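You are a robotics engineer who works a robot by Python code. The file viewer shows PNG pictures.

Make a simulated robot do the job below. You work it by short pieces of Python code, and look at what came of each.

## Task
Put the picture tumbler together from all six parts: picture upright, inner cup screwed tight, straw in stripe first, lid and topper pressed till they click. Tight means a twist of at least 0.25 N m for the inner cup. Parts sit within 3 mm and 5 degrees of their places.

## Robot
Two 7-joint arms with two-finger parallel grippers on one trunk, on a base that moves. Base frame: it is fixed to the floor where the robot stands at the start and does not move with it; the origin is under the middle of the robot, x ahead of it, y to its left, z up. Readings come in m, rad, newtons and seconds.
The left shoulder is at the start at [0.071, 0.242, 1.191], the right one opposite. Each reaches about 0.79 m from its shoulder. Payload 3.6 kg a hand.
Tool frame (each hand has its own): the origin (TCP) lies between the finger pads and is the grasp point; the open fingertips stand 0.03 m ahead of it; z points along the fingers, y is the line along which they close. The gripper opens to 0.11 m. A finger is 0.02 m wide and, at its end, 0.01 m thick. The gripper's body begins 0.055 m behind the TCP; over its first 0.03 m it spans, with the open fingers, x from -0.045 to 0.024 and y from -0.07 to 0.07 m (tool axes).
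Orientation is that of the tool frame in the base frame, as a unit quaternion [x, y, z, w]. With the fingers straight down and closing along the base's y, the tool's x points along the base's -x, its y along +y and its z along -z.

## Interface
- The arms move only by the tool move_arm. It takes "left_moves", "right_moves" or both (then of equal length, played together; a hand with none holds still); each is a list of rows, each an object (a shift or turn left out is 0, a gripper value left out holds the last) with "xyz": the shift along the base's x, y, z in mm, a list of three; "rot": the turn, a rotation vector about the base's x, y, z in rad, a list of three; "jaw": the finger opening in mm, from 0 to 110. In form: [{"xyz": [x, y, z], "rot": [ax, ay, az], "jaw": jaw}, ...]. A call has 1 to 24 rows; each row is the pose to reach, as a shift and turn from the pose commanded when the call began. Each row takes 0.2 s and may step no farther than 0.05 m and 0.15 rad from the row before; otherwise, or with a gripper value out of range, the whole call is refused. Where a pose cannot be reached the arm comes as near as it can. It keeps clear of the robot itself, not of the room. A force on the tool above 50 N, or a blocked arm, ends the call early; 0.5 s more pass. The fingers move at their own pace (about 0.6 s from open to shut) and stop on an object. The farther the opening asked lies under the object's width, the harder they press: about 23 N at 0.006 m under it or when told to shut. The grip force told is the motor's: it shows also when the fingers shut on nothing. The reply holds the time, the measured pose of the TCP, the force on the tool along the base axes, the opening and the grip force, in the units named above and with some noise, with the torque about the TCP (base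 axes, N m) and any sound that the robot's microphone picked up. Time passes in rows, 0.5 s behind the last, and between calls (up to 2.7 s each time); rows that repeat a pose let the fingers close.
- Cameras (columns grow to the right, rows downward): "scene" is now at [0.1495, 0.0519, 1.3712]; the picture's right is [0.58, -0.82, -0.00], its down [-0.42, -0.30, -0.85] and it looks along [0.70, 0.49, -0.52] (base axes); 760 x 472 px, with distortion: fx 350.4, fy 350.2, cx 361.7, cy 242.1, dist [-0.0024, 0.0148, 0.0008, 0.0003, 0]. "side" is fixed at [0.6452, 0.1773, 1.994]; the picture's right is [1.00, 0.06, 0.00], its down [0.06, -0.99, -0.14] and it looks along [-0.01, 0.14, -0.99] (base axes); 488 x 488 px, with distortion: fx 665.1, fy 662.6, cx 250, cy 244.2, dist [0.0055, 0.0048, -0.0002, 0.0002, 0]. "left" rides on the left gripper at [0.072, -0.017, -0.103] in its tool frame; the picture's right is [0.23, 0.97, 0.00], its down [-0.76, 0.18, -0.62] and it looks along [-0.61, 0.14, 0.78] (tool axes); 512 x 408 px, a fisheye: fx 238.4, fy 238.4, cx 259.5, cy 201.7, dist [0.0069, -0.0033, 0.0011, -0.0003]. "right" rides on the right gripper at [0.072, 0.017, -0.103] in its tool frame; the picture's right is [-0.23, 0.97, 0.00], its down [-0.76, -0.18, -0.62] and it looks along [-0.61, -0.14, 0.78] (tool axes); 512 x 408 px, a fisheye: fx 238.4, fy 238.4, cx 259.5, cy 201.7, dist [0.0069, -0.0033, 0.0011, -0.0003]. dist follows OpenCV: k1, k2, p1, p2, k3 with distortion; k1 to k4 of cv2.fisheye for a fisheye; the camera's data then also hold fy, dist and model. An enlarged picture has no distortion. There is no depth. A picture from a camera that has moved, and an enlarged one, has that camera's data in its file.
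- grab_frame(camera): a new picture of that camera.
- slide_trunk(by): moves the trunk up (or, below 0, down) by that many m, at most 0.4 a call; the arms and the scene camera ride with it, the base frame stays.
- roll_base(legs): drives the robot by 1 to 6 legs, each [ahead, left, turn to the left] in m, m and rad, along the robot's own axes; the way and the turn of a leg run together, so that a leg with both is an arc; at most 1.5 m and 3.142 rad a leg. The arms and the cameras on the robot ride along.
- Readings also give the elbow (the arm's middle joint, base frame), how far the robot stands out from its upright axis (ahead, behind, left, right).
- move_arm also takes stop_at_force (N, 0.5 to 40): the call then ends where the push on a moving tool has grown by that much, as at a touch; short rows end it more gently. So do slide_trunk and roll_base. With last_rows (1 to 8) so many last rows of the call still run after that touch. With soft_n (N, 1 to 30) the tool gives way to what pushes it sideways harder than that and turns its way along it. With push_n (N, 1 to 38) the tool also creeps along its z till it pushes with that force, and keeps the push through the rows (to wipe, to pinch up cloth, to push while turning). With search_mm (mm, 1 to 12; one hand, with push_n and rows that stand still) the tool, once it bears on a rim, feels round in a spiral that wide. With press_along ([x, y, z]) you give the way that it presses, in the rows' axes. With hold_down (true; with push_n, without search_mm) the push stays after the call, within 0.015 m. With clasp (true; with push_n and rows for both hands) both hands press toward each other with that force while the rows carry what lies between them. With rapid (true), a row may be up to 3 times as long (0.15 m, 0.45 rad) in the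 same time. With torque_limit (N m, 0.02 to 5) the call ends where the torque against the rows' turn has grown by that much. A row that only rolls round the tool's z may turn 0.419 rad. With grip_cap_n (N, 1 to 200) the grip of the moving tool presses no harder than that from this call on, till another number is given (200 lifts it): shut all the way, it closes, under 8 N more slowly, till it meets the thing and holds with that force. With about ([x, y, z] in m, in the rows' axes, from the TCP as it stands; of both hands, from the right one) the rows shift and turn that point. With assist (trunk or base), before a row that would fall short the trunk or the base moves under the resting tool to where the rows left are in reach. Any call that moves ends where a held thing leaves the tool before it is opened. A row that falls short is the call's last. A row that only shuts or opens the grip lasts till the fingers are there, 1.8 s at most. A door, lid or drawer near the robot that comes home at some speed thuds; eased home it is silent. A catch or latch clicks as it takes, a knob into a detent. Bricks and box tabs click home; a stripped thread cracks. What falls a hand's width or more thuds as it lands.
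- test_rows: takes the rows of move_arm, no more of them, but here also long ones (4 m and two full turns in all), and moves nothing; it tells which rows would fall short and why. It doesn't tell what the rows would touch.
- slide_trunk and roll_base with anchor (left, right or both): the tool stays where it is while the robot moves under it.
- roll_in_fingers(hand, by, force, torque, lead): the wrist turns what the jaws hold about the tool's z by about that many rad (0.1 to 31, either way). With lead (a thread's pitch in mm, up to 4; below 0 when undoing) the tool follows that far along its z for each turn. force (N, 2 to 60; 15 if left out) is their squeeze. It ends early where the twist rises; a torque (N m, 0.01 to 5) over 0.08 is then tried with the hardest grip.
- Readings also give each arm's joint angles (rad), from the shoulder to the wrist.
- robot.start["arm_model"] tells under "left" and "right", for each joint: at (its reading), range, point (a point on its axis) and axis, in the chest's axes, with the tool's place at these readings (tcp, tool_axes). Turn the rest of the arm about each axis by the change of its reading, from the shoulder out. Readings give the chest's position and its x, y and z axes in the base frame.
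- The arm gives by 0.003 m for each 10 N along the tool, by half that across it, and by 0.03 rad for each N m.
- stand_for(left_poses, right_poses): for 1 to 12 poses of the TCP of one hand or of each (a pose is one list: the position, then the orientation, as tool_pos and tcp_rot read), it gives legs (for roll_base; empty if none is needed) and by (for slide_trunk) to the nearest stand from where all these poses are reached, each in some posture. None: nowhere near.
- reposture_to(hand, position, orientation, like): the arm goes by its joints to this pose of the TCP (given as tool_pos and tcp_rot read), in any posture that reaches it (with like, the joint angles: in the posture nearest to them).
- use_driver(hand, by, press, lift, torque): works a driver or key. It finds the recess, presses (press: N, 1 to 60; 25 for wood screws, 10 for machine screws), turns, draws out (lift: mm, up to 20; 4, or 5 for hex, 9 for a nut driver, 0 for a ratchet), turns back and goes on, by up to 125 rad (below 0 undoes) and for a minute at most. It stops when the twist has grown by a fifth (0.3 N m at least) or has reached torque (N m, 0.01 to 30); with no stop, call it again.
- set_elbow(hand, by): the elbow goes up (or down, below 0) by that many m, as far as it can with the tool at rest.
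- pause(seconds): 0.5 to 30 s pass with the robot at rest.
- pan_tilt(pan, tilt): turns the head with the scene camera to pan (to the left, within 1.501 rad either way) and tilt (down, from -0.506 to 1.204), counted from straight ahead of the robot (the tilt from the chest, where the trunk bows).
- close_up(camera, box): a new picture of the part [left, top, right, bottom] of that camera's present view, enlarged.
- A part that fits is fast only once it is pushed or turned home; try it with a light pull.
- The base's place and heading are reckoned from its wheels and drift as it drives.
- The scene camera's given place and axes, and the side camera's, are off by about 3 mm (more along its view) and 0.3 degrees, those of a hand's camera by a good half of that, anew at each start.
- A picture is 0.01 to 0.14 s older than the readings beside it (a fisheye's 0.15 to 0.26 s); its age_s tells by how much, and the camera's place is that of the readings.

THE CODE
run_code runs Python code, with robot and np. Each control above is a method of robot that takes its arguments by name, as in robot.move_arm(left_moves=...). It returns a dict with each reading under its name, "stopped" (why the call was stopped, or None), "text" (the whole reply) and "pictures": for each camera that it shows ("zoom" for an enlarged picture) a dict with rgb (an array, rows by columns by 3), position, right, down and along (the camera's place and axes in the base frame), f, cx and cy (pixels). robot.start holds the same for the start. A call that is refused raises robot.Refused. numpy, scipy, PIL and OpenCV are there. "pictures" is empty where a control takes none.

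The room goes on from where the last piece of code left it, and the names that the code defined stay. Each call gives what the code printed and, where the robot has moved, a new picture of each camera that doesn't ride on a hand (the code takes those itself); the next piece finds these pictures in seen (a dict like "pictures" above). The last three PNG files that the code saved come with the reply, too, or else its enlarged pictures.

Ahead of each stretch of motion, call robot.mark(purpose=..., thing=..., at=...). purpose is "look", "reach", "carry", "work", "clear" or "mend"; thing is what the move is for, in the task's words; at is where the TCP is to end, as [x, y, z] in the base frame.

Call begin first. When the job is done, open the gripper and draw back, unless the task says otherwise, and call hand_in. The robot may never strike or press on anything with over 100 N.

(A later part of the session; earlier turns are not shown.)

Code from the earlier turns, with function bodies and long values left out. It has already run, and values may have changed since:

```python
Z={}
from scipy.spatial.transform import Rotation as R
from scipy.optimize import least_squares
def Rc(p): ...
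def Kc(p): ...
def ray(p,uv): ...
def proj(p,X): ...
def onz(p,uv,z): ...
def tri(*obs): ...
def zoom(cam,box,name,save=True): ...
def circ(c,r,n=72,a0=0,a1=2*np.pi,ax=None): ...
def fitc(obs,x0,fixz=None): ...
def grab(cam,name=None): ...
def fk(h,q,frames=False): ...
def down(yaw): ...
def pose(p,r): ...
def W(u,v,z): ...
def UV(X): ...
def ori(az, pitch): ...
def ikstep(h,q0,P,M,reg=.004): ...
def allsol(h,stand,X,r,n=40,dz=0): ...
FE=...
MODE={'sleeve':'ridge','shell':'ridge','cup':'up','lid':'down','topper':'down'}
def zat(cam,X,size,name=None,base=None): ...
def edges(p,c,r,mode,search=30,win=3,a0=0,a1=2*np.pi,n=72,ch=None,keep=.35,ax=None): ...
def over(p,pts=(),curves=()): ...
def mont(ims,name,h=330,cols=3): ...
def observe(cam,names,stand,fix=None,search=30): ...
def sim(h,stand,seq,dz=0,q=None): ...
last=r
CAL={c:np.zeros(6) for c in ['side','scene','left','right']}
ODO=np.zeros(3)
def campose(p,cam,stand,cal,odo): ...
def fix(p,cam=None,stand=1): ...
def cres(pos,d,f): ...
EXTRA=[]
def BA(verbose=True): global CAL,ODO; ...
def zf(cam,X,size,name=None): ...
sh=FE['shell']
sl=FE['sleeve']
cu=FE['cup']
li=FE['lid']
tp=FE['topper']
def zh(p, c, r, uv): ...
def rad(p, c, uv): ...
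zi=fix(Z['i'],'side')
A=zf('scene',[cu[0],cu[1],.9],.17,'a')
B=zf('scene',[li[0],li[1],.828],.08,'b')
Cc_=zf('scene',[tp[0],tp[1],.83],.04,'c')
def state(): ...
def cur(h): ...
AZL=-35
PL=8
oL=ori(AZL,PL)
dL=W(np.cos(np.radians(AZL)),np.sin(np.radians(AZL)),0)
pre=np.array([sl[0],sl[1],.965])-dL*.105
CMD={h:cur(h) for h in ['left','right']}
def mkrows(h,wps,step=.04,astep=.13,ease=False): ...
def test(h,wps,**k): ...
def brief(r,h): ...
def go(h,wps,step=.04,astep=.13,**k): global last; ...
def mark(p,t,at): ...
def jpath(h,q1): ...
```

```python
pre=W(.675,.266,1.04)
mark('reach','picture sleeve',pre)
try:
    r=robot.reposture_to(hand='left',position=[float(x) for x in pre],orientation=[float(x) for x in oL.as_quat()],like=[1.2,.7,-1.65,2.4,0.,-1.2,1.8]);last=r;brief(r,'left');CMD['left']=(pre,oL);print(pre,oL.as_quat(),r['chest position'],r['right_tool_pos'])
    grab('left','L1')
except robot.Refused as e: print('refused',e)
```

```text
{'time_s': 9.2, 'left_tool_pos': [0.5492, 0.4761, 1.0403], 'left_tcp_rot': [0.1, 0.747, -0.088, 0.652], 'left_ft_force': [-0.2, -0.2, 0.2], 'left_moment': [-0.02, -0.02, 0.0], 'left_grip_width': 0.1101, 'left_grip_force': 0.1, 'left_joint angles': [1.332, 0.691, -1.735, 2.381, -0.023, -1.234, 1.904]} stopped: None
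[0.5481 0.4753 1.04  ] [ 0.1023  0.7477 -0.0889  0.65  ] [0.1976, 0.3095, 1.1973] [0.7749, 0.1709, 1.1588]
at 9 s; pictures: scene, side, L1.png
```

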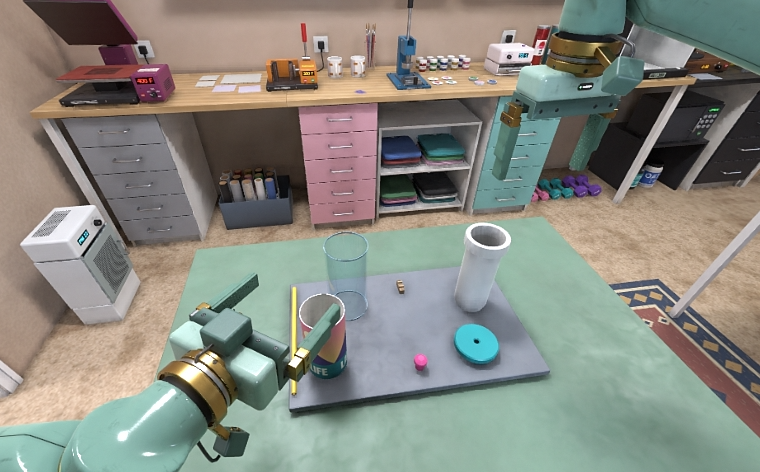

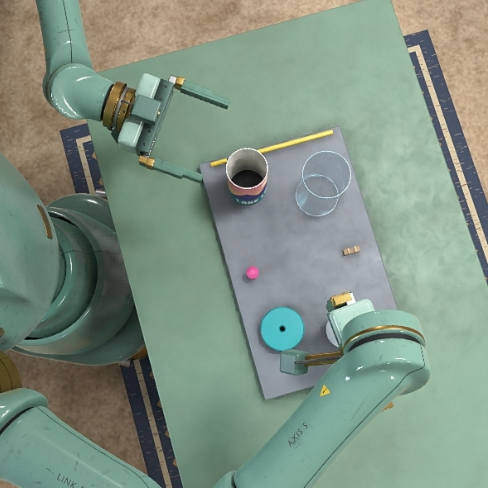

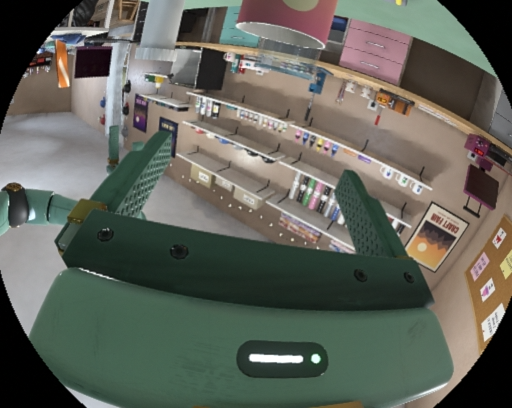

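```python
def fingers(h):
    p,q=cur(h);w=last[h+'_grip_width']/2;out=[]
    for s in (1,-1):
        out.append(p+q.apply([[-.01,s*w,-.02],[-.01,s*w,.03],[.01,s*w,.03],[.01,s*w,-.02]]))
    return out
F=fingers('left');ims=[]
for cam in ['side','scene','left']:
    for f in F:
        z=zf(cam,f[1:3].mean(0),.05);ims.append(over(z,curves=[f]))
mont(ims,'m1',h=400,cols=2)
```

```text
at 9 s; pictures: m1.png
```

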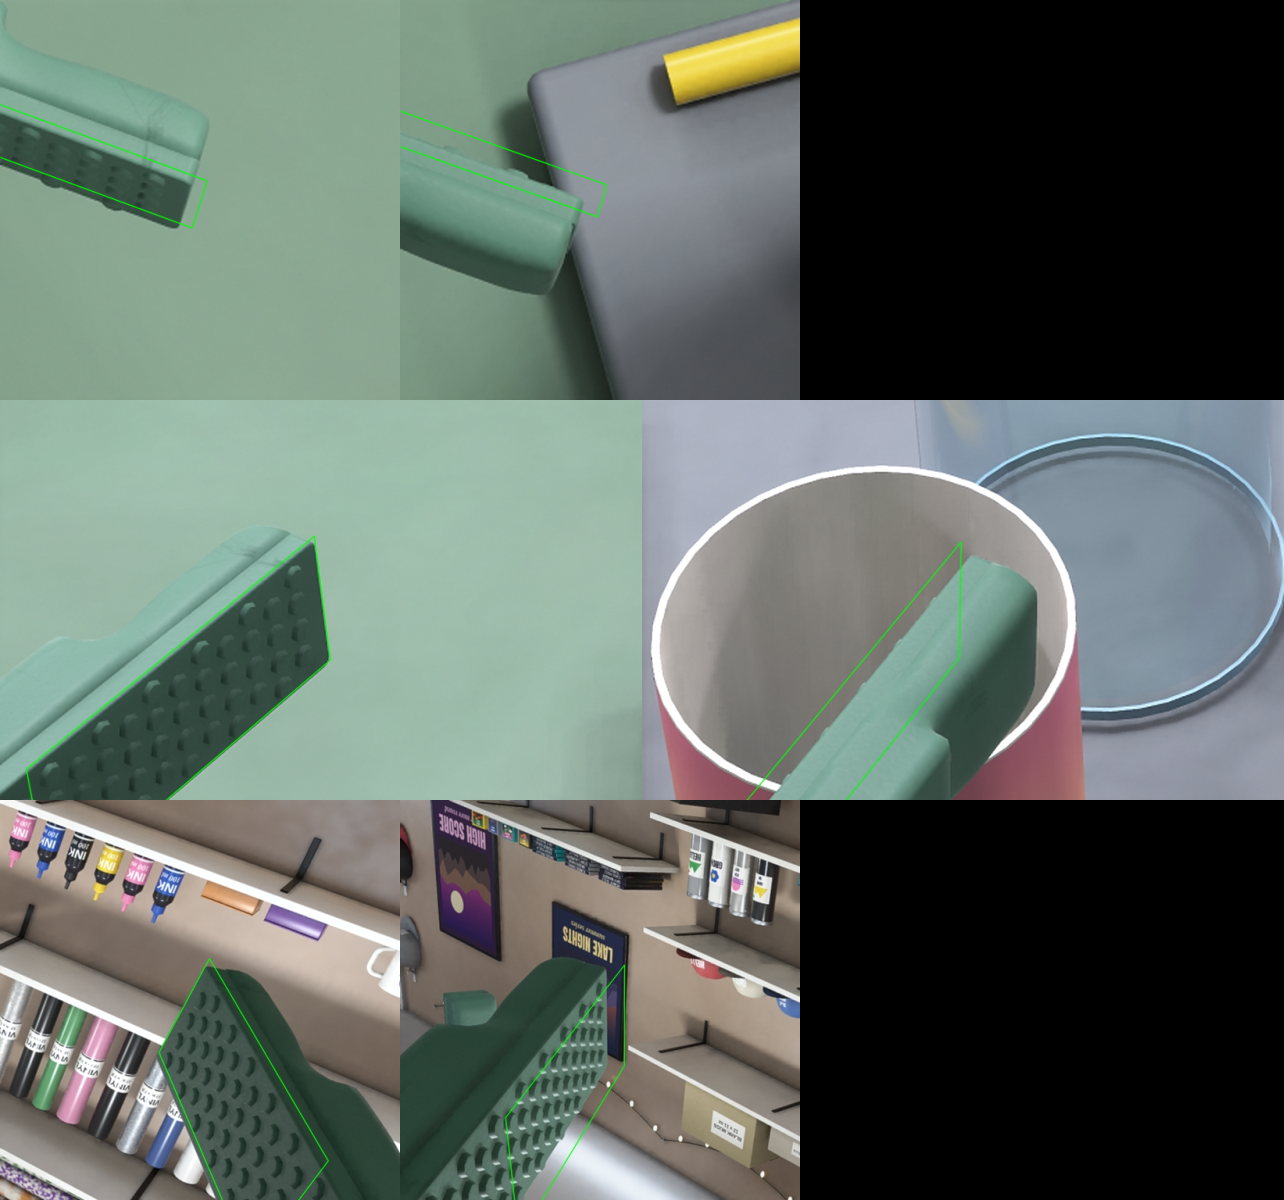

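```python
def zraw(cam,X,size,name=None): return zat(cam,np.array(X,float),size,name,base=fix(grab(cam),cam))
FP=[];ims=[]
px={('side',0):[(-1,(191,180)),(1,(177,229))],('side',1):[(-1,(185,200))],('scene',0):[(-1,(314,142)),(1,(330,260))],('scene',1):[(-1,(330,155))],('left',0):[(1,(208,163)),(-1,(159,253))],('left',1):[(1,(205,165)),(-1,(208,264))]}
for (cam,i),l in px.items():
    z=zraw(cam,F[i][1:3].mean(0),.05);k=z['rgb'].shape[0]/400
    for sx,uv in l: FP.append(dict(cam=cam,p=z,uv=np.array(uv)*k,sx=sx,sy=1-2*i,pose=cur('left'),w=last['left_grip_width']))
    ims.append(over(z,[np.array(uv)*k for _,uv in l]))
mont(ims,'m1',h=300,cols=3)
FR=fingers('right');ZR={};ims=[]
for cam in ['scene','right']:
    for i,f in enumerate(FR):
        z=zraw(cam,f[1:3].mean(0),.05);ZR[cam,i]=z;ims.append(z['rgb']);print(cam,i,proj(fix(z),f[1:3])*400/z['rgb'].shape[0])
mont(ims,'m2',h=400,cols=2)
```

```text
scene 0 [[284.1528 160.1504]
 [366.4645 235.9556]]
scene 1 [[273.2701 161.3927]
 [378.8155 233.8064]]
right 0 [[177.1267 263.7383]
 [175.9695 162.9965]]
right 1 [[240.9007 253.2393]
 [190.8341 160.2969]]
at 9 s; pictures: m1.png, m2.png
```

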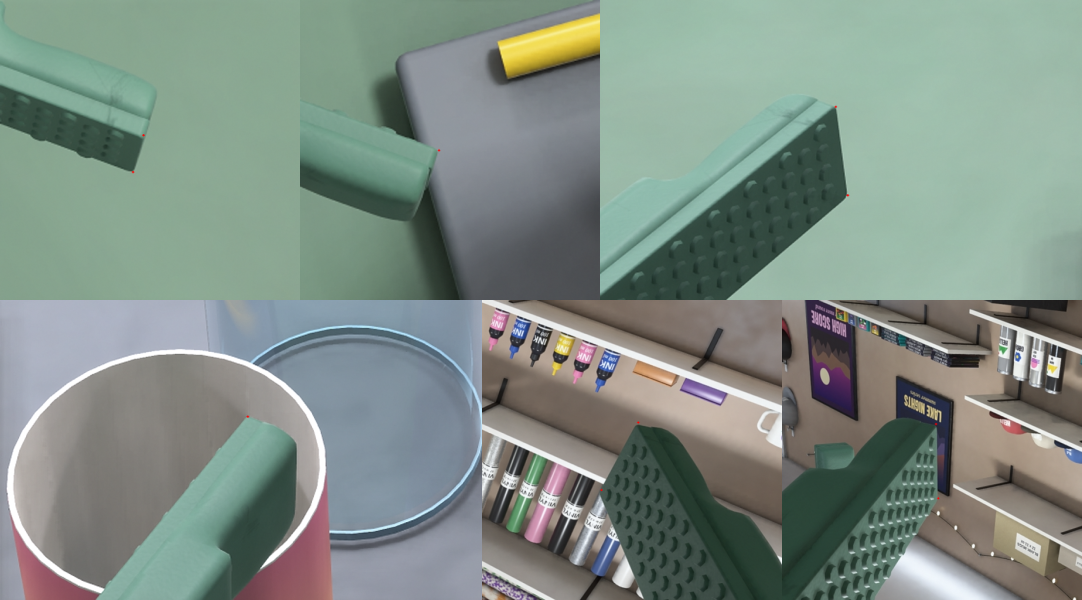

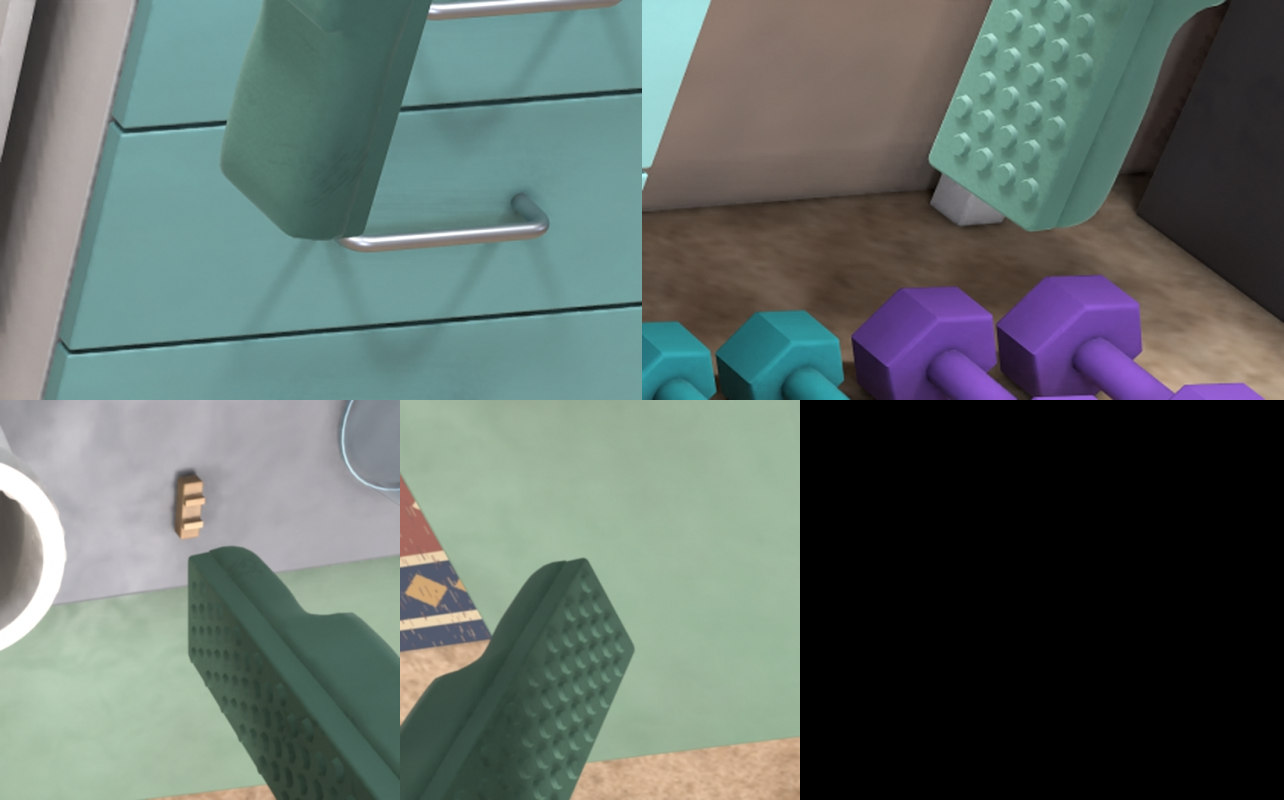

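```python
px={('scene',0):[(1,(364,236))],('scene',1):[(-1,(285,162)),(1,(385,233))],('right',0):[(1,(188,156)),(-1,(188,256))],('right',1):[(1,(186,157)),(-1,(235,249))]}
for (cam,i),l in px.items():
    z=ZR[cam,i];k=z['rgb'].shape[0]/400
    for sx,uv in l: FP.append(dict(cam=cam,p=z,uv=np.array(uv)*k,sx=sx,sy=1-2*i,pose=cur('right'),w=last['right_grip_width']))
for o in FP: o['dc']=ray(o['p'],o['uv'])@Rc(o['p'])
FG=[.0098,.001,.03]
def fres(cal,odo,fe):
    out=[]
    for o in FP:
        pos,M=campose(o['p'],o['cam'],1,cal,odo);X=o['pose'][0]+o['pose'][1].apply([o['sx']*FG[0],o['sy']*(o['w']/2+FG[1]),FG[2]])
        out.append(np.cross(M@o['dc'],X-pos)/(.0003 if o['cam'] in('left','right') else .0006))
    return np.concatenate(out)
EXTRA[:]=[fres];BA();print(np.round(np.linalg.norm(fres(CAL,ODO,FE).reshape(-1,3),axis=1),1))
```

```text
side 0 sleeve 0.08 | side 0 shell 0.05 | side 0 cup 0.15 | side 0 lid 0.05 | side 0 topper 0.03 | scene 0 sleeve 0.10 | scene 0 shell 0.09 | scene 0 cup 0.05 | scene 0 lid 0.09 | scene 0 topper 0.03 | left 0 sleeve 0.09 | left 0 topper 0.05 | scene 1 sleeve 0.10 | scene 1 shell 0.05 | scene 1 cup 0.08 | scene 1 lid 0.11 | scene 1 topper 0.05 | right 1 cup 0.22 | right 1 lid 0.05 | right 1 topper 0.05 | right 1 sleeve 0.13 | right 1 shell 0.13 | 
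side [ 0.3976 -0.8936 -3.6061 -0.7916 -1.1222  2.5103]
scene [ 3.2078 -0.8509 -1.1833 -2.6903  4.2585  2.4952]
left [ 1.9449 -0.9732  4.151  -2.4558  1.6311 -0.7225]
right [ 0.2332  1.1001 -0.2851  0.1114 -0.6307  2.8245]
odo [ 0.8221  4.4425 -6.5416]
cup [0.8071 0.203  0.9866 0.0295] [0.4 0.2 0.5 0.1] [ 0.8286 -0.077   0.9866]
lid [0.6989 0.199  0.8346 0.036 ] [0.4 0.3 0.6 0.1] [ 0.7253 -0.0447  0.8346]
shell [0.7511 0.4424 0.9747 0.0379] [0.3 0.3 0.5 0.1] [0.8555 0.1674 0.9747]
sleeve [0.6246 0.4517 0.9507 0.0332] [0.3 0.3 0.5 0.1] [0.7393 0.2183 0.9507]
topper [0.6421 0.2942 0.8424 0.005 ] [0.3 0.3 0.6 0.1] [0.7034 0.0639 0.8424]
[0.5 0.6 1.1 0.7 0.6 1.  1.1 0.6 1.  0.2 0.3 0.3 1.  0.5 0.1 0.3 0.3]
at 9 s; pictures: none, as the robot has not moved
```

```python
sh=FE['shell'];sl=FE['sleeve'];cu=FE['cup'];li=FE['lid'];tp=FE['topper'];MAT=.8155
G=np.array([sl[0],sl[1],.946])
mark('reach','picture sleeve',G)
r=go('left',[(G-dL*.035+[0,0,.02],oL,95),(G-dL*.01,oL,84,.03),(G,oL,84)])
z=zf('side',sl[:3],.16,'a');z=zf('left',sl[:3],.12,'b')
```

```text
{'time_s': 10.7, 'left_tool_pos': [0.6253, 0.4524, 0.9457], 'left_tcp_rot': [0.099, 0.749, -0.089, 0.65], 'left_ft_force': [-0.1, -0.2, 0.8], 'left_moment': [0.02, 0.02, 0.06], 'left_grip_width': 0.0838, 'left_grip_force': 0.0, 'left_joint angles': [1.215, 0.468, -1.782, 1.918, -0.3, -1.026, 2.03]} stopped: None
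  * left joints allow a turn about the tool's z of: [5.934, -3.142]
  off mm [ 0.7  0.7 -0.3] rot [-0.0042  0.0022  0.005 ]
at 11 s; pictures: scene, side, a.png, b.png
```

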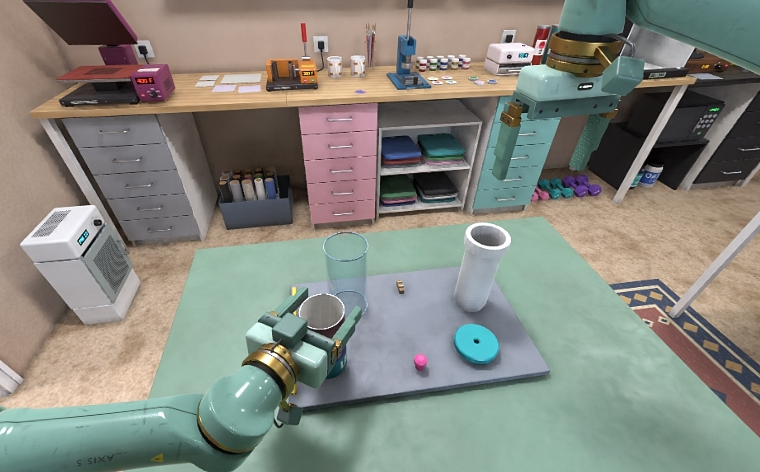

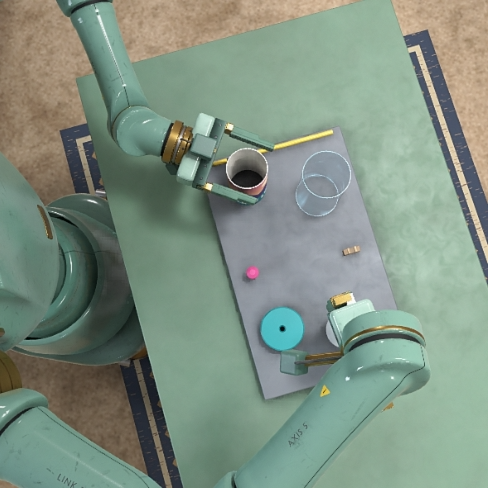

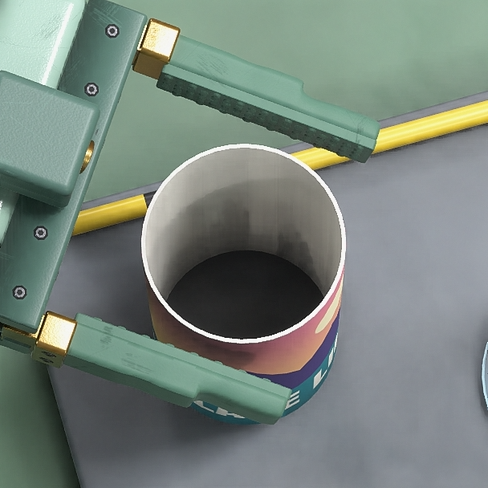

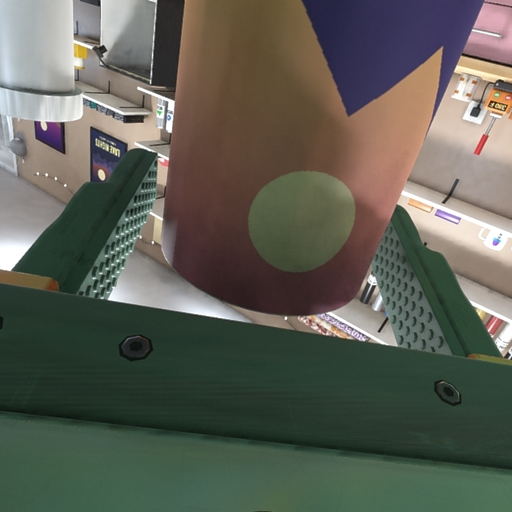

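```python
r=go('left',[(G,oL,0)],grip_cap_n=8)
gp=cur('left')
if .062<r['left_grip_width']<.070:
    H=np.array([sh[0],sh[1],.946+.167])
    mark('carry','picture sleeve',H)
    d=H-G;d[2]=0
    r=go('left',[(G+[0,0,.02],oL),(G+d*.1+[0,0,.11],oL),(G+d*.35+[0,0,.175],oL),(G+d*.85+[0,0,.178],oL,None,.03),(H,oL,None,.015)])
    A=zf('scene',[sh[0],sh[1],1.03],.2,'a');B=zf('side',[sh[0],sh[1],1.04],.14,'b');Cc_=zf('right',[sh[0],sh[1],1.0],.16,'c')
```

```text
{'time_s': 12.5, 'left_tool_pos': [0.6257, 0.4522, 0.9461], 'left_tcp_rot': [0.101, 0.747, -0.088, 0.651], 'left_ft_force': [-0.4, -0.1, 1.1], 'left_moment': [-0.03, -0.01, 0.03], 'left_grip_width': 0.067, 'left_grip_force': 6.9, 'left_joint angles': [1.211, 0.466, -1.777, 1.916, -0.302, -1.028, 2.023]} stopped: None
  * left_mean force: [-0.15, -0.06, 0.17]
  * left joints allow a turn about the tool's z of: [5.934, -3.142]
  off mm [1.1 0.5 0.1] rot [-0.0006 -0.0024  0.0031]
{'time_s': 14.3, 'left_tool_pos': [0.6429, 0.4494, 1.0633], 'left_tcp_rot': [0.101, 0.747, -0.087, 0.651], 'left_ft_force': [0.6, 0.4, 0.4], 'left_moment': [-0.03, 0.03, 0.0], 'left_grip_width': 0.0496, 'left_grip_force': 0.0, 'left_joint angles': [1.463, 0.471, -1.679, 2.07, 0.117, -1.107, 1.874]} stopped: stopped in row 5 (left hand): the held thing left the tool; the commanded pose is now the measured one
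  * left joints allow a turn about the tool's z of: [6.109, -2.793]
  * stopped in row 5 (left hand): the held thing left the tool; the commanded pose is now the measured one
  off mm [-108.2    7.   -49.7] rot [ 0.0009 -0.0026  0.0044]
at 15 s; pictures: scene, side, a.png, b.png, c.png
```

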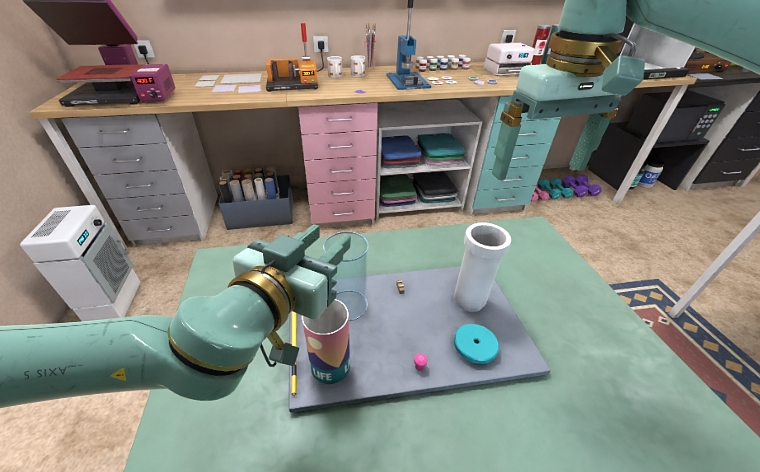

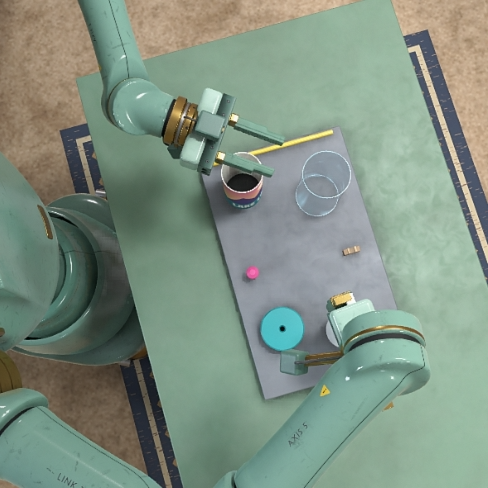

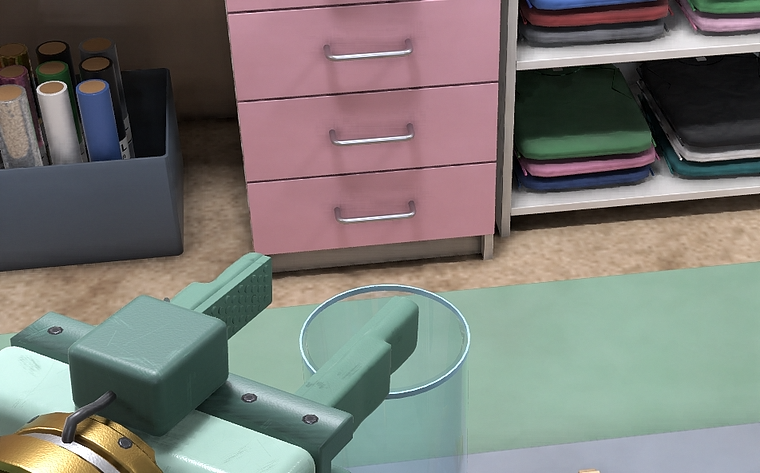

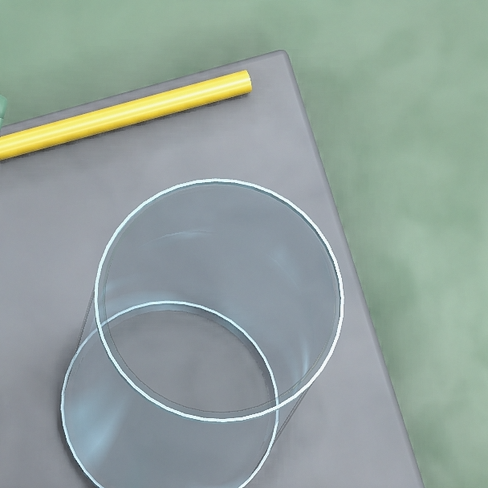

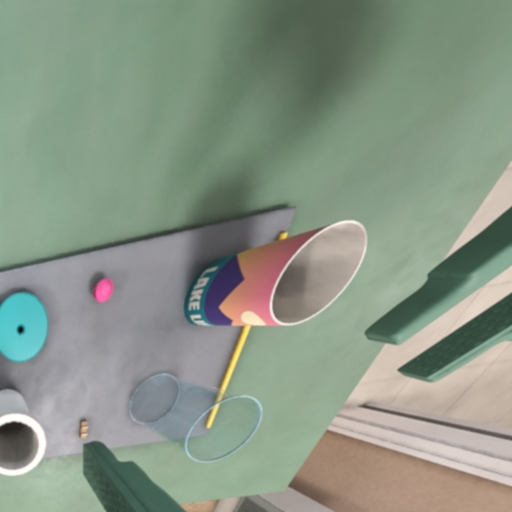

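```python
def locate(n,guess,cams,mode=None,search=40,free=(0,1),name='m1',size=.12,**k):
    f=np.array(guess,float);obs=[];ims=[]
    for cam in cams:
        z=zf(cam,f[:3],size);e=edges(z,f[:3],f[3],mode or MODE[n],search=search,**k);obs.append((z,ray(z,e),e))
    def res(x):
        g=f.copy();g[list(free)]=x;return np.concatenate([cres(z['position'],d,g) for z,d,e in obs])*1e3
    s=least_squares(res,f[list(free)],loss='soft_l1',f_scale=.15,x_scale=.001);f[list(free)]=s.x
    print(n,f,[(len(d),round(float(np.median(abs(cres(z['position'],d,f))))*1e3,2)) for z,d,e in obs])
    mont([over(z,e,[circ(f[:3],f[3])]) for z,d,e in obs],name);return f
sl=locate('sleeve',sl+[-.007,-.007,0,0],['side','right','scene'],free=(0,1,2))
print(r['text'])
```

```text
sleeve [0.6172 0.4447 0.9506 0.0332] [(53, 0.04), (70, 0.06), (50, 0.07)]
time_s: 14.3
left_tool_pos: [0.6429, 0.4494, 1.0633]
left_tcp_rot: [0.101, 0.747, -0.087, 0.651]
left_ft_force: [0.6, 0.4, 0.4]
left_moment: [-0.03, 0.03, 0.0]
left_grip_width: 0.0496
left_grip_force: 0.0
left_joint angles: [1.463, 0.471, -1.679, 2.07, 0.117, -1.107, 1.874]
left_elbow: [0.3456, 0.7628, 1.1165]
right_tool_pos: [0.7749, 0.1708, 1.1589]
right_tcp_rot: [-0.201, 0.98, 0.0, 0.001]
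right_ft_force: [-0.1, -0.1, 0.5]
right_moment: [0.03, 0.03, 0.03]
right_grip_width: 0.1099
right_grip_force: 0.1
right_joint angles: [2.058, 0.911, -1.616, 1.421, -2.241, 2.321, 2.817]
right_elbow: [0.5988, -0.0269, 1.264]
left joints allow a turn about the tool's z of: [6.109, -2.793]
trunk travel left (down, up): [-0.308, 0.456]
robot x, y, heading: [0.1641, 0.299, 0.404]
stands out: [0.564, 0.31, 0.417, 0.535]
chest position: [0.1978, 0.3095, 1.1968]
chest axes: [[0.9111, 0.391, -0.1309], [-0.3943, 0.919, 0.0001], [0.1203, 0.0515, 0.9914]]
head pan, tilt: [-0.22, 0.698]
stopped in row 5 (left hand): the held thing left the tool; the commanded pose is now the measured one
at 17 s; pictures: m1.png
```

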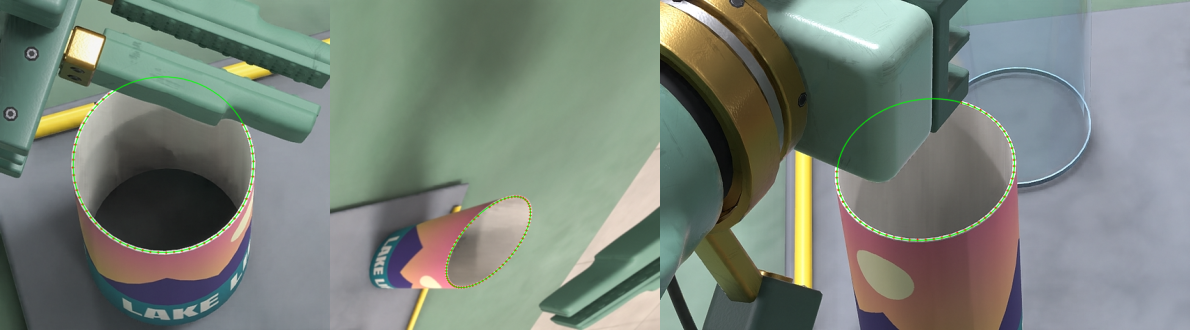

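```python
G=np.array([sl[0]-.0008,sl[1]-.0005,.936])
mark('mend','picture sleeve',G)
r=go('left',[(G+[.004,0,.07],oL,88,.035),(G+[0,0,.012],oL,88,.03),(G,oL,80)],grip_cap_n=200)
r=go('left',[(G,oL,63)])
A0=zf('left',cur('left')[0],.12,'a')
if .060<r['left_grip_width']<.070:
    mark('carry','picture sleeve',[sh[0],sh[1],G[2]+.167])
    r=go('left',[(G+[0,0,.005],oL),(G+[0,0,.014],oL)])
    A1=zf('left',cur('left')[0],.12,'b')
    s2=locate('sleeve',sl+[0,0,.014,0],['side','right','scene'],free=(0,1,2))
```

```text
{'time_s': 18.8, 'left_tool_pos': [0.615, 0.4434, 0.9345], 'left_tcp_rot': [0.103, 0.747, -0.089, 0.651], 'left_ft_force': [-0.3, 0.4, -0.2], 'left_moment': [-0.01, 0.01, -0.01], 'left_grip_width': 0.0797, 'left_grip_force': 0.1, 'left_joint angles': [1.182, 0.454, -1.796, 1.92, -0.332, -1.059, 2.04]} stopped: None
  * left joints allow a turn about the tool's z of: [5.934, -3.142]
  off mm [-1.4 -0.8 -1.5] rot [ 0.0005 -0.0026 -0.0012]
{'time_s': 19.7, 'left_tool_pos': [0.615, 0.4432, 0.9348], 'left_tcp_rot': [0.101, 0.747, -0.086, 0.652], 'left_ft_force': [-0.8, 0.6, 1.3], 'left_moment': [-0.01, -0.02, 0.02], 'left_grip_width': 0.0665, 'left_grip_force': 13.8, 'left_joint angles': [1.182, 0.452, -1.796, 1.916, -0.332, -1.059, 2.04]} stopped: None
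  * left_mean force: [0.26, 0.06, -0.22]
  * left joints allow a turn about the tool's z of: [5.934, -3.142]
  off mm [-1.4 -1.  -1.2] rot [ 0.0021 -0.0043  0.0059]
{'time_s': 20.6, 'left_tool_pos': [0.6169, 0.4447, 0.9481], 'left_tcp_rot': [0.102, 0.746, -0.087, 0.652], 'left_ft_force': [-0.4, 0.1, -0.6], 'left_moment': [0.0, 0.04, 0.01], 'left_grip_width': 0.0664, 'left_grip_force': 13.5, 'left_joint angles': [1.201, 0.464, -1.778, 1.953, -0.286, -1.068, 2.007]} stopped: None
  * left joints allow a turn about the tool's z of: [5.934, -3.142]
  off mm [ 0.5  0.5 -1.9] rot [ 0.0018 -0.0056  0.0029]
sleeve [0.6177 0.4452 0.9644 0.0332] [(72, 0.11), (72, 0.14), (72, 0.07)]
at 21 s; pictures: scene, side, a.png, b.png, m1.png
```

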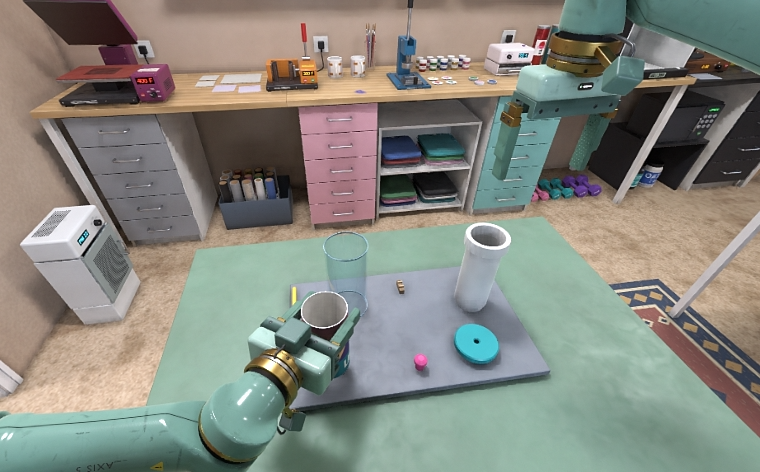

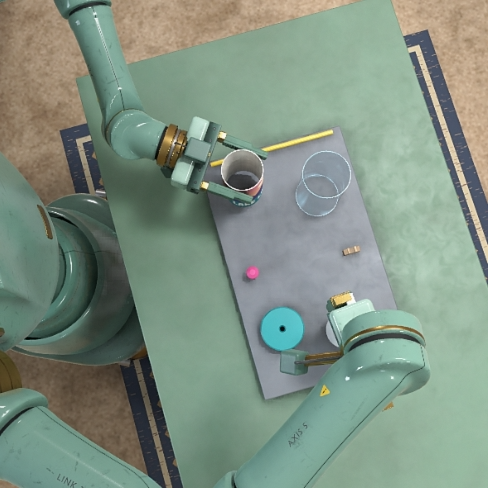

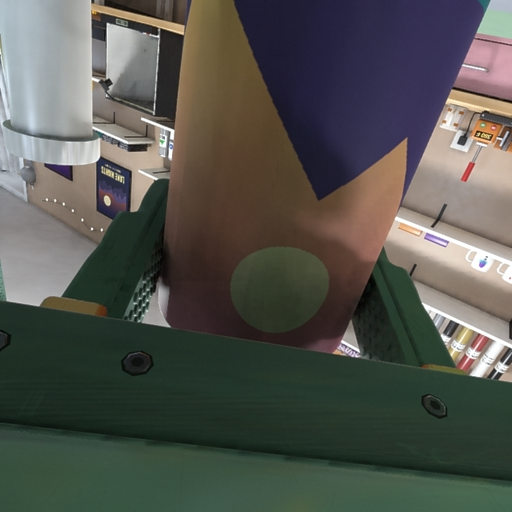

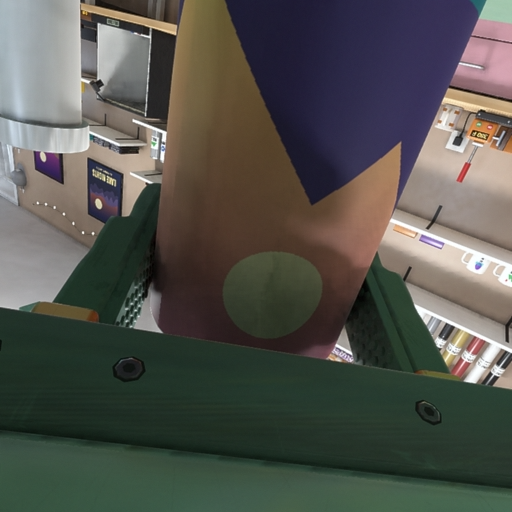

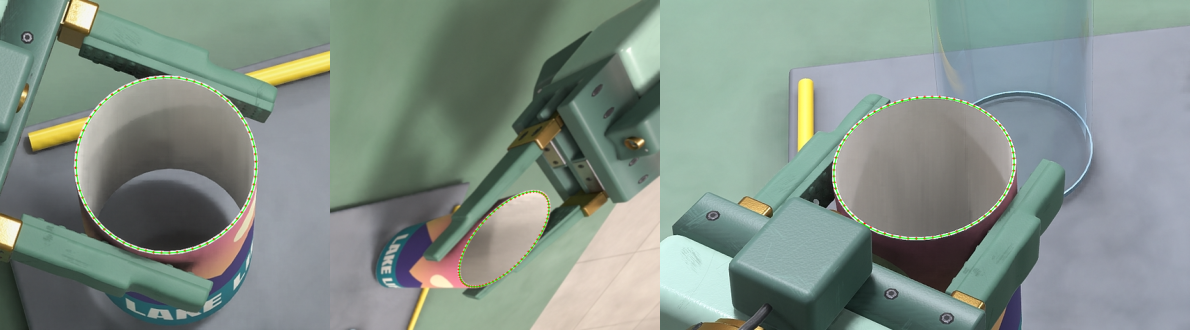

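```python
H=np.array([sh[0]-.0008,sh[1]-.0005,1.102]);d=H-G;d[2]=0
mark('carry','picture sleeve',H)
r=go('left',[(G+[0,0,.028],oL),(G+d*.1+[0,0,.12],oL),(G+d*.3+[0,0,.168],oL),(G+d*.5+[0,0,.176],oL),(G+d*.88+[0,0,.173],oL),(H,oL,None,.01)],step=.026)
s2=locate('sleeve',[sh[0],sh[1],cur('left')[0][2]+.0163,sl[3]],['side','scene'],free=(0,1,2))
A=zf('scene',[sh[0],sh[1],.98],.09,'a');Cc_=zf('right',[sh[0],sh[1],.98],.09,'c')
```

```text
{'time_s': 23.8, 'left_tool_pos': [0.7498, 0.4407, 1.1014], 'left_tcp_rot': [0.102, 0.747, -0.087, 0.652], 'left_ft_force': [0.4, 0.0, -0.7], 'left_moment': [0.04, -0.01, 0.0], 'left_grip_width': 0.0664, 'left_grip_force': 13.6, 'left_joint angles': [1.592, 0.267, -1.646, 1.63, 0.194, -0.806, 1.766]} stopped: None
  * left joints allow a turn about the tool's z of: [6.109, -2.793]
  off mm [-0.5 -1.2 -0.6] rot [ 0.002  -0.0043  0.0031]
sleeve [0.7516 0.441  1.1189 0.0332] [(72, 0.03), (51, 0.05)]
at 24 s; pictures: scene, side, m1.png, a.png, c.png
```

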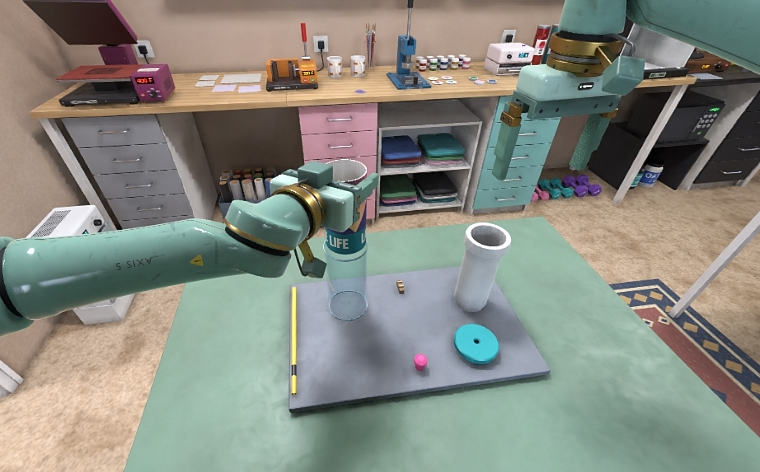

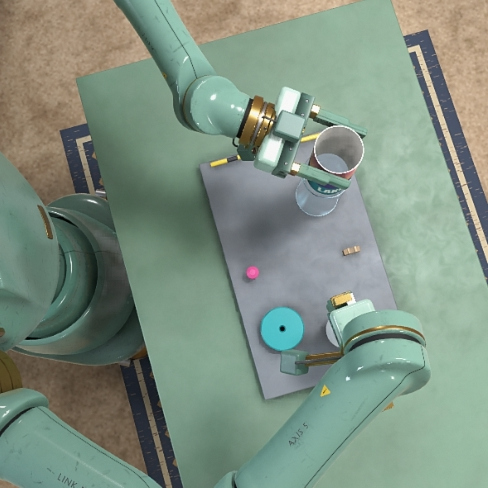

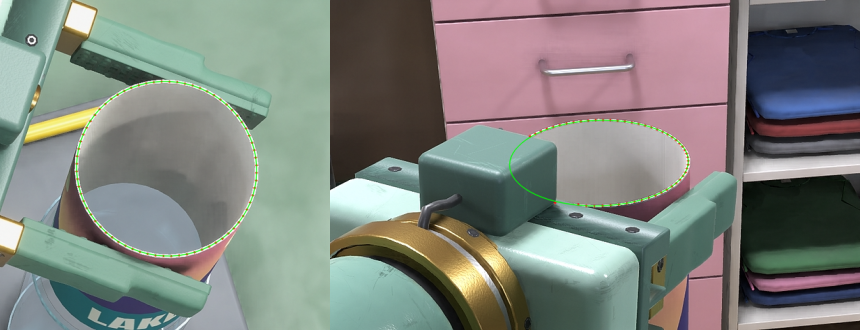

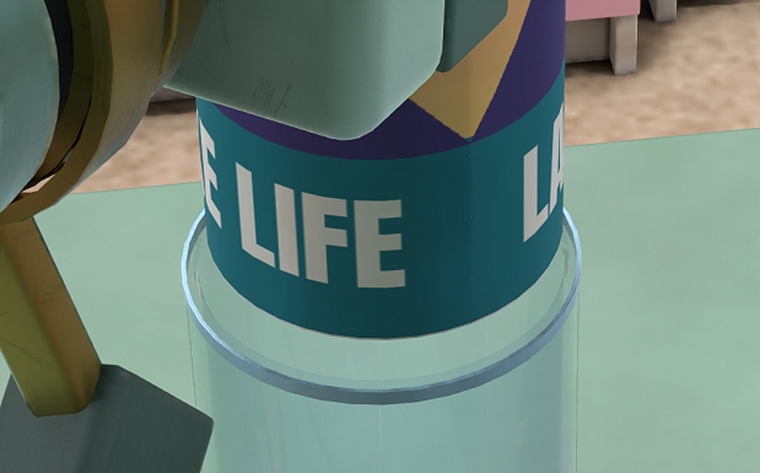

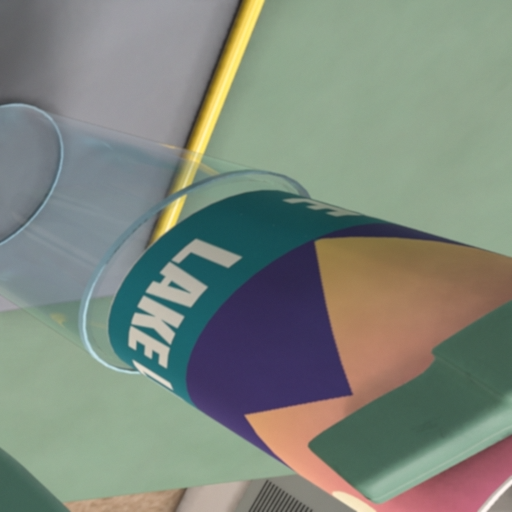

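```python
def locate(n,guess,cams,mode=None,search=40,free=(0,1),name='m1',size=.12,near=None,**k):
    f=np.array(guess,float);obs=[]
    for cam in cams:
        z=zf(cam,f[:3],size) if isinstance(cam,str) else cam;kk=dict(k)
        if near:
            v=z['position']-f[:3];a=np.arctan2(v[1],v[0]);kk.update(a0=a-near,a1=a+near)
        e=edges(z,f[:3],f[3],mode or MODE[n],search=search,**kk)
        if len(e)>3: obs.append((z,ray(z,e),e))
    def res(x):
        g=f.copy();g[list(free)]=x;return np.concatenate([cres(z['position'],d,g) for z,d,e in obs])*1e3
    s=least_squares(res,f[list(free)],loss='soft_l1',f_scale=.15,x_scale=.001);f[list(free)]=s.x
    print(n,f,[(len(d),round(float(np.median(abs(cres(z['position'],d,f))))*1e3,2)) for z,d,e in obs])
    if name: mont([over(z,e,[circ(f[:3],f[3])]) for z,d,e in obs],name)
    return f
b=locate('sleeve bottom',[sh[0],sh[1],.9838,.0337],['scene','right'],mode='up',near=1.45,search=15,free=(0,1,2),ch=[1,0,0])
s3=locate('shell',sh,['scene','right','side'],near=1.4,search=10,free=(0,1,2),name='m2')
print((b-s3)*1e3)
```

```text
sleeve bottom [0.7508 0.4409 0.9843 0.0337] [(72, 0.25), (72, 0.21)]
shell [0.7516 0.4425 0.9755 0.0379] [(68, 0.18), (51, 0.35), (37, 0.25)]
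[-0.8117 -1.6311  8.8061 -4.2413]
at 24 s; pictures: m1.png, m2.png
```

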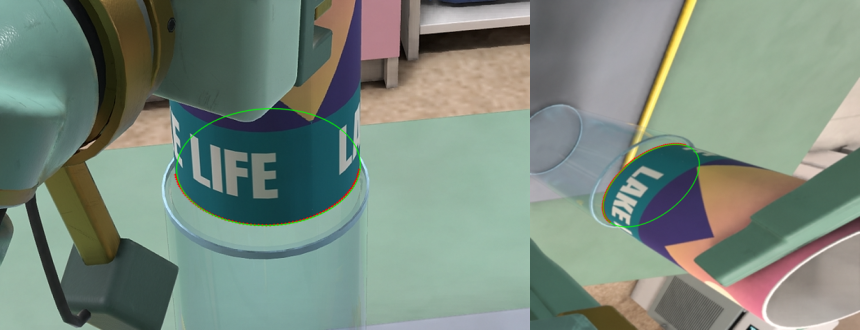

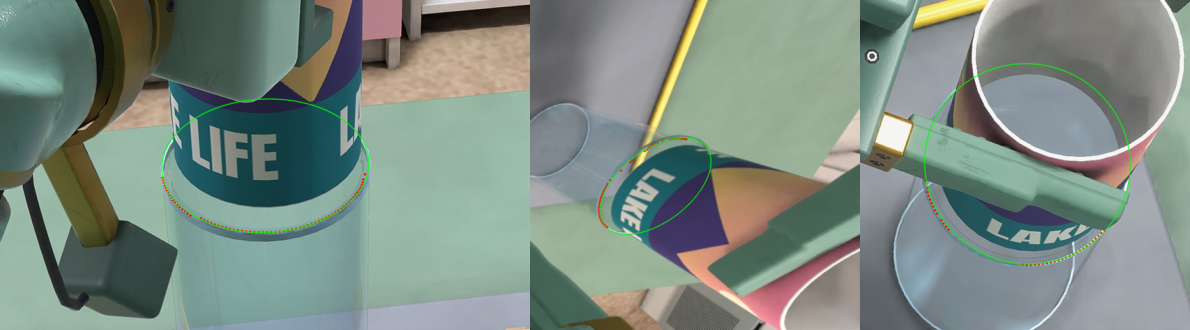

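```python
want=cur('left')[0][:2]+[.0004,.0015]
H2=CMD['left'][0]+[.0004,.0015,0]
mark('carry','picture sleeve',[H2[0],H2[1],.991])
r=go('left',[(H2+[0,0,-.005],oL)])
e=want-cur('left')[0][:2];print(e*1e3)
if np.linalg.norm(e)>.0005: H2[:2]+=e*.8
r=go('left',[(H2+[0,0,-.007],oL),(H2+[0,0,-.03],oL,None,.005)],stop_at_force=3)
print((want-cur('left')[0][:2])*1e3)
A=zf('scene',[sh[0],sh[1],.96],.14,'a');Cc_=zf('right',[sh[0],sh[1],.97],.12,'c')
```

```text
{'time_s': 24.5, 'left_tool_pos': [0.7489, 0.4433, 1.0968], 'left_tcp_rot': [0.102, 0.747, -0.087, 0.652], 'left_ft_force': [-0.8, 0.0, -0.7], 'left_moment': [-0.03, 0.01, 0.05], 'left_grip_width': 0.0664, 'left_grip_force': 13.4, 'left_joint angles': [1.58, 0.271, -1.644, 1.628, 0.18, -0.801, 1.768]} stopped: None
  * left joints allow a turn about the tool's z of: [6.109, -2.793]
  off mm [-1.8 -0.1 -0.2] rot [ 0.002  -0.0043  0.0031]
[ 1.3 -1.1]
{'time_s': 26.0, 'left_tool_pos': [0.7493, 0.443, 1.0723], 'left_tcp_rot': [0.102, 0.747, -0.088, 0.652], 'left_ft_force': [0.0, 0.1, -0.2], 'left_moment': [-0.02, 0.05, -0.01], 'left_grip_width': 0.0664, 'left_grip_force': 13.5, 'left_joint angles': [1.511, 0.262, -1.637, 1.599, 0.098, -0.782, 1.777]} stopped: None
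  * left joints allow a turn about the tool's z of: [5.934, -2.793]
  off mm [-2.5  0.5  0.3] rot [ 0.0005 -0.0041  0.0018]
[ 0.9 -0.8]
at 26 s; pictures: scene, side, a.png, c.png
```

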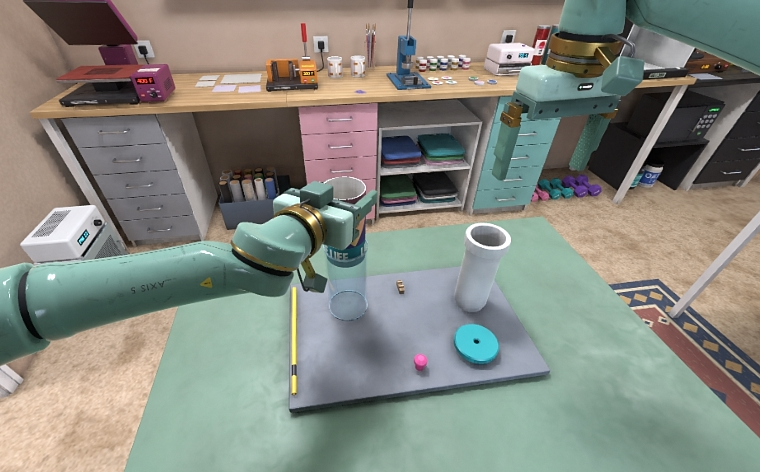

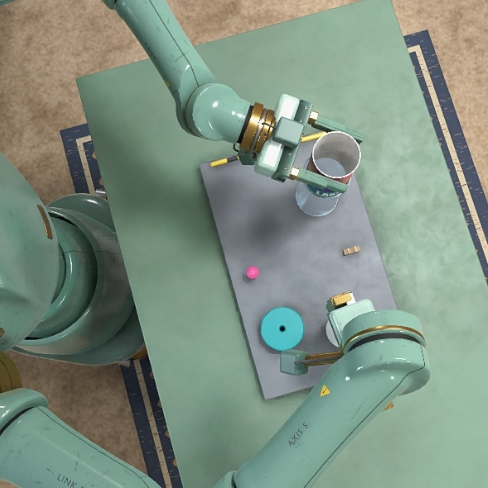

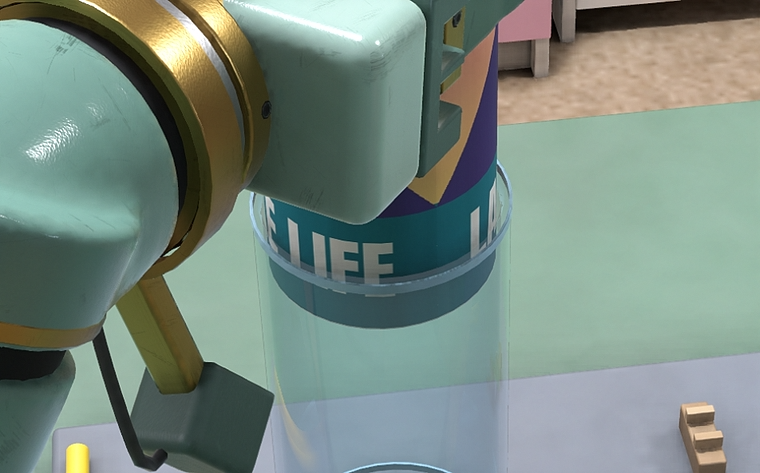

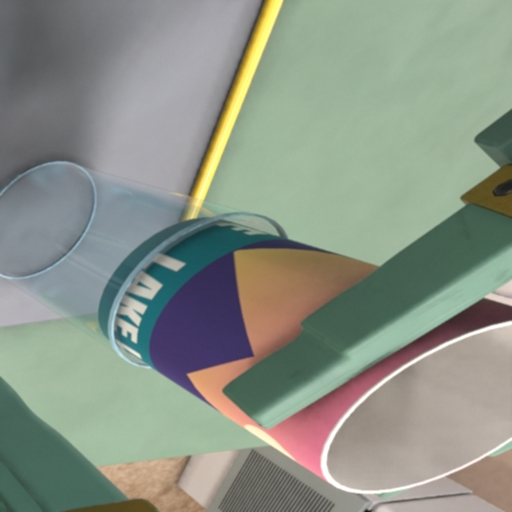

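```python
E=np.array([H2[0],H2[1],.9895])
r=go('left',[(E,oL)],step=.014,stop_at_force=4)
if not r['stopped']:
    mark('clear','picture sleeve',E)
    r=go('left',[(E,oL,90)])
    s4=locate('sleeve',[sh[0],sh[1],.955,sl[3]],['side','scene','right'],free=(0,1,2),search=15)
    s3=locate('shell',sh,['scene','right','side'],search=15,free=(0,1),name='m2')
```

```text
{'time_s': 29.8, 'left_tool_pos': [0.7496, 0.4409, 0.9889], 'left_tcp_rot': [0.102, 0.747, -0.088, 0.651], 'left_ft_force': [-0.2, -0.5, -0.1], 'left_moment': [0.01, 0.0, -0.01], 'left_grip_width': 0.0664, 'left_grip_force': 13.9, 'left_joint angles': [1.314, 0.229, -1.627, 1.473, -0.195, -0.703, 1.857]} stopped: None
  * left joints allow a turn about the tool's z of: [5.934, -2.967]
  off mm [-2.2 -1.6 -0.6] rot [ 0.0007 -0.0026  0.0016]
{'time_s': 30.5, 'left_tool_pos': [0.7491, 0.4417, 0.9905], 'left_tcp_rot': [0.102, 0.748, -0.088, 0.65], 'left_ft_force': [0.7, -0.4, -0.2], 'left_moment': [0.04, 0.03, 0.0], 'left_grip_width': 0.0902, 'left_grip_force': 0.1, 'left_joint angles': [1.33, 0.229, -1.644, 1.477, -0.183, -0.71, 1.873]} stopped: None
  * left_mean force: [0.03, -0.04, 0.08]
  * left joints allow a turn about the tool's z of: [5.934, -2.967]
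  off mm [-2.7 -0.8  1. ] rot [0.001  0.0002 0.0016]
sleeve [0.7508 0.4414 0.9558 0.0332] [(69, 0.06), (30, 0.06), (40, 0.04)]
shell [0.7511 0.4424 0.9747 0.0379] [(28, 0.1), (53, 0.21), (68, 0.06)]
at 31 s; pictures: scene, side, m1.png, m2.png
```

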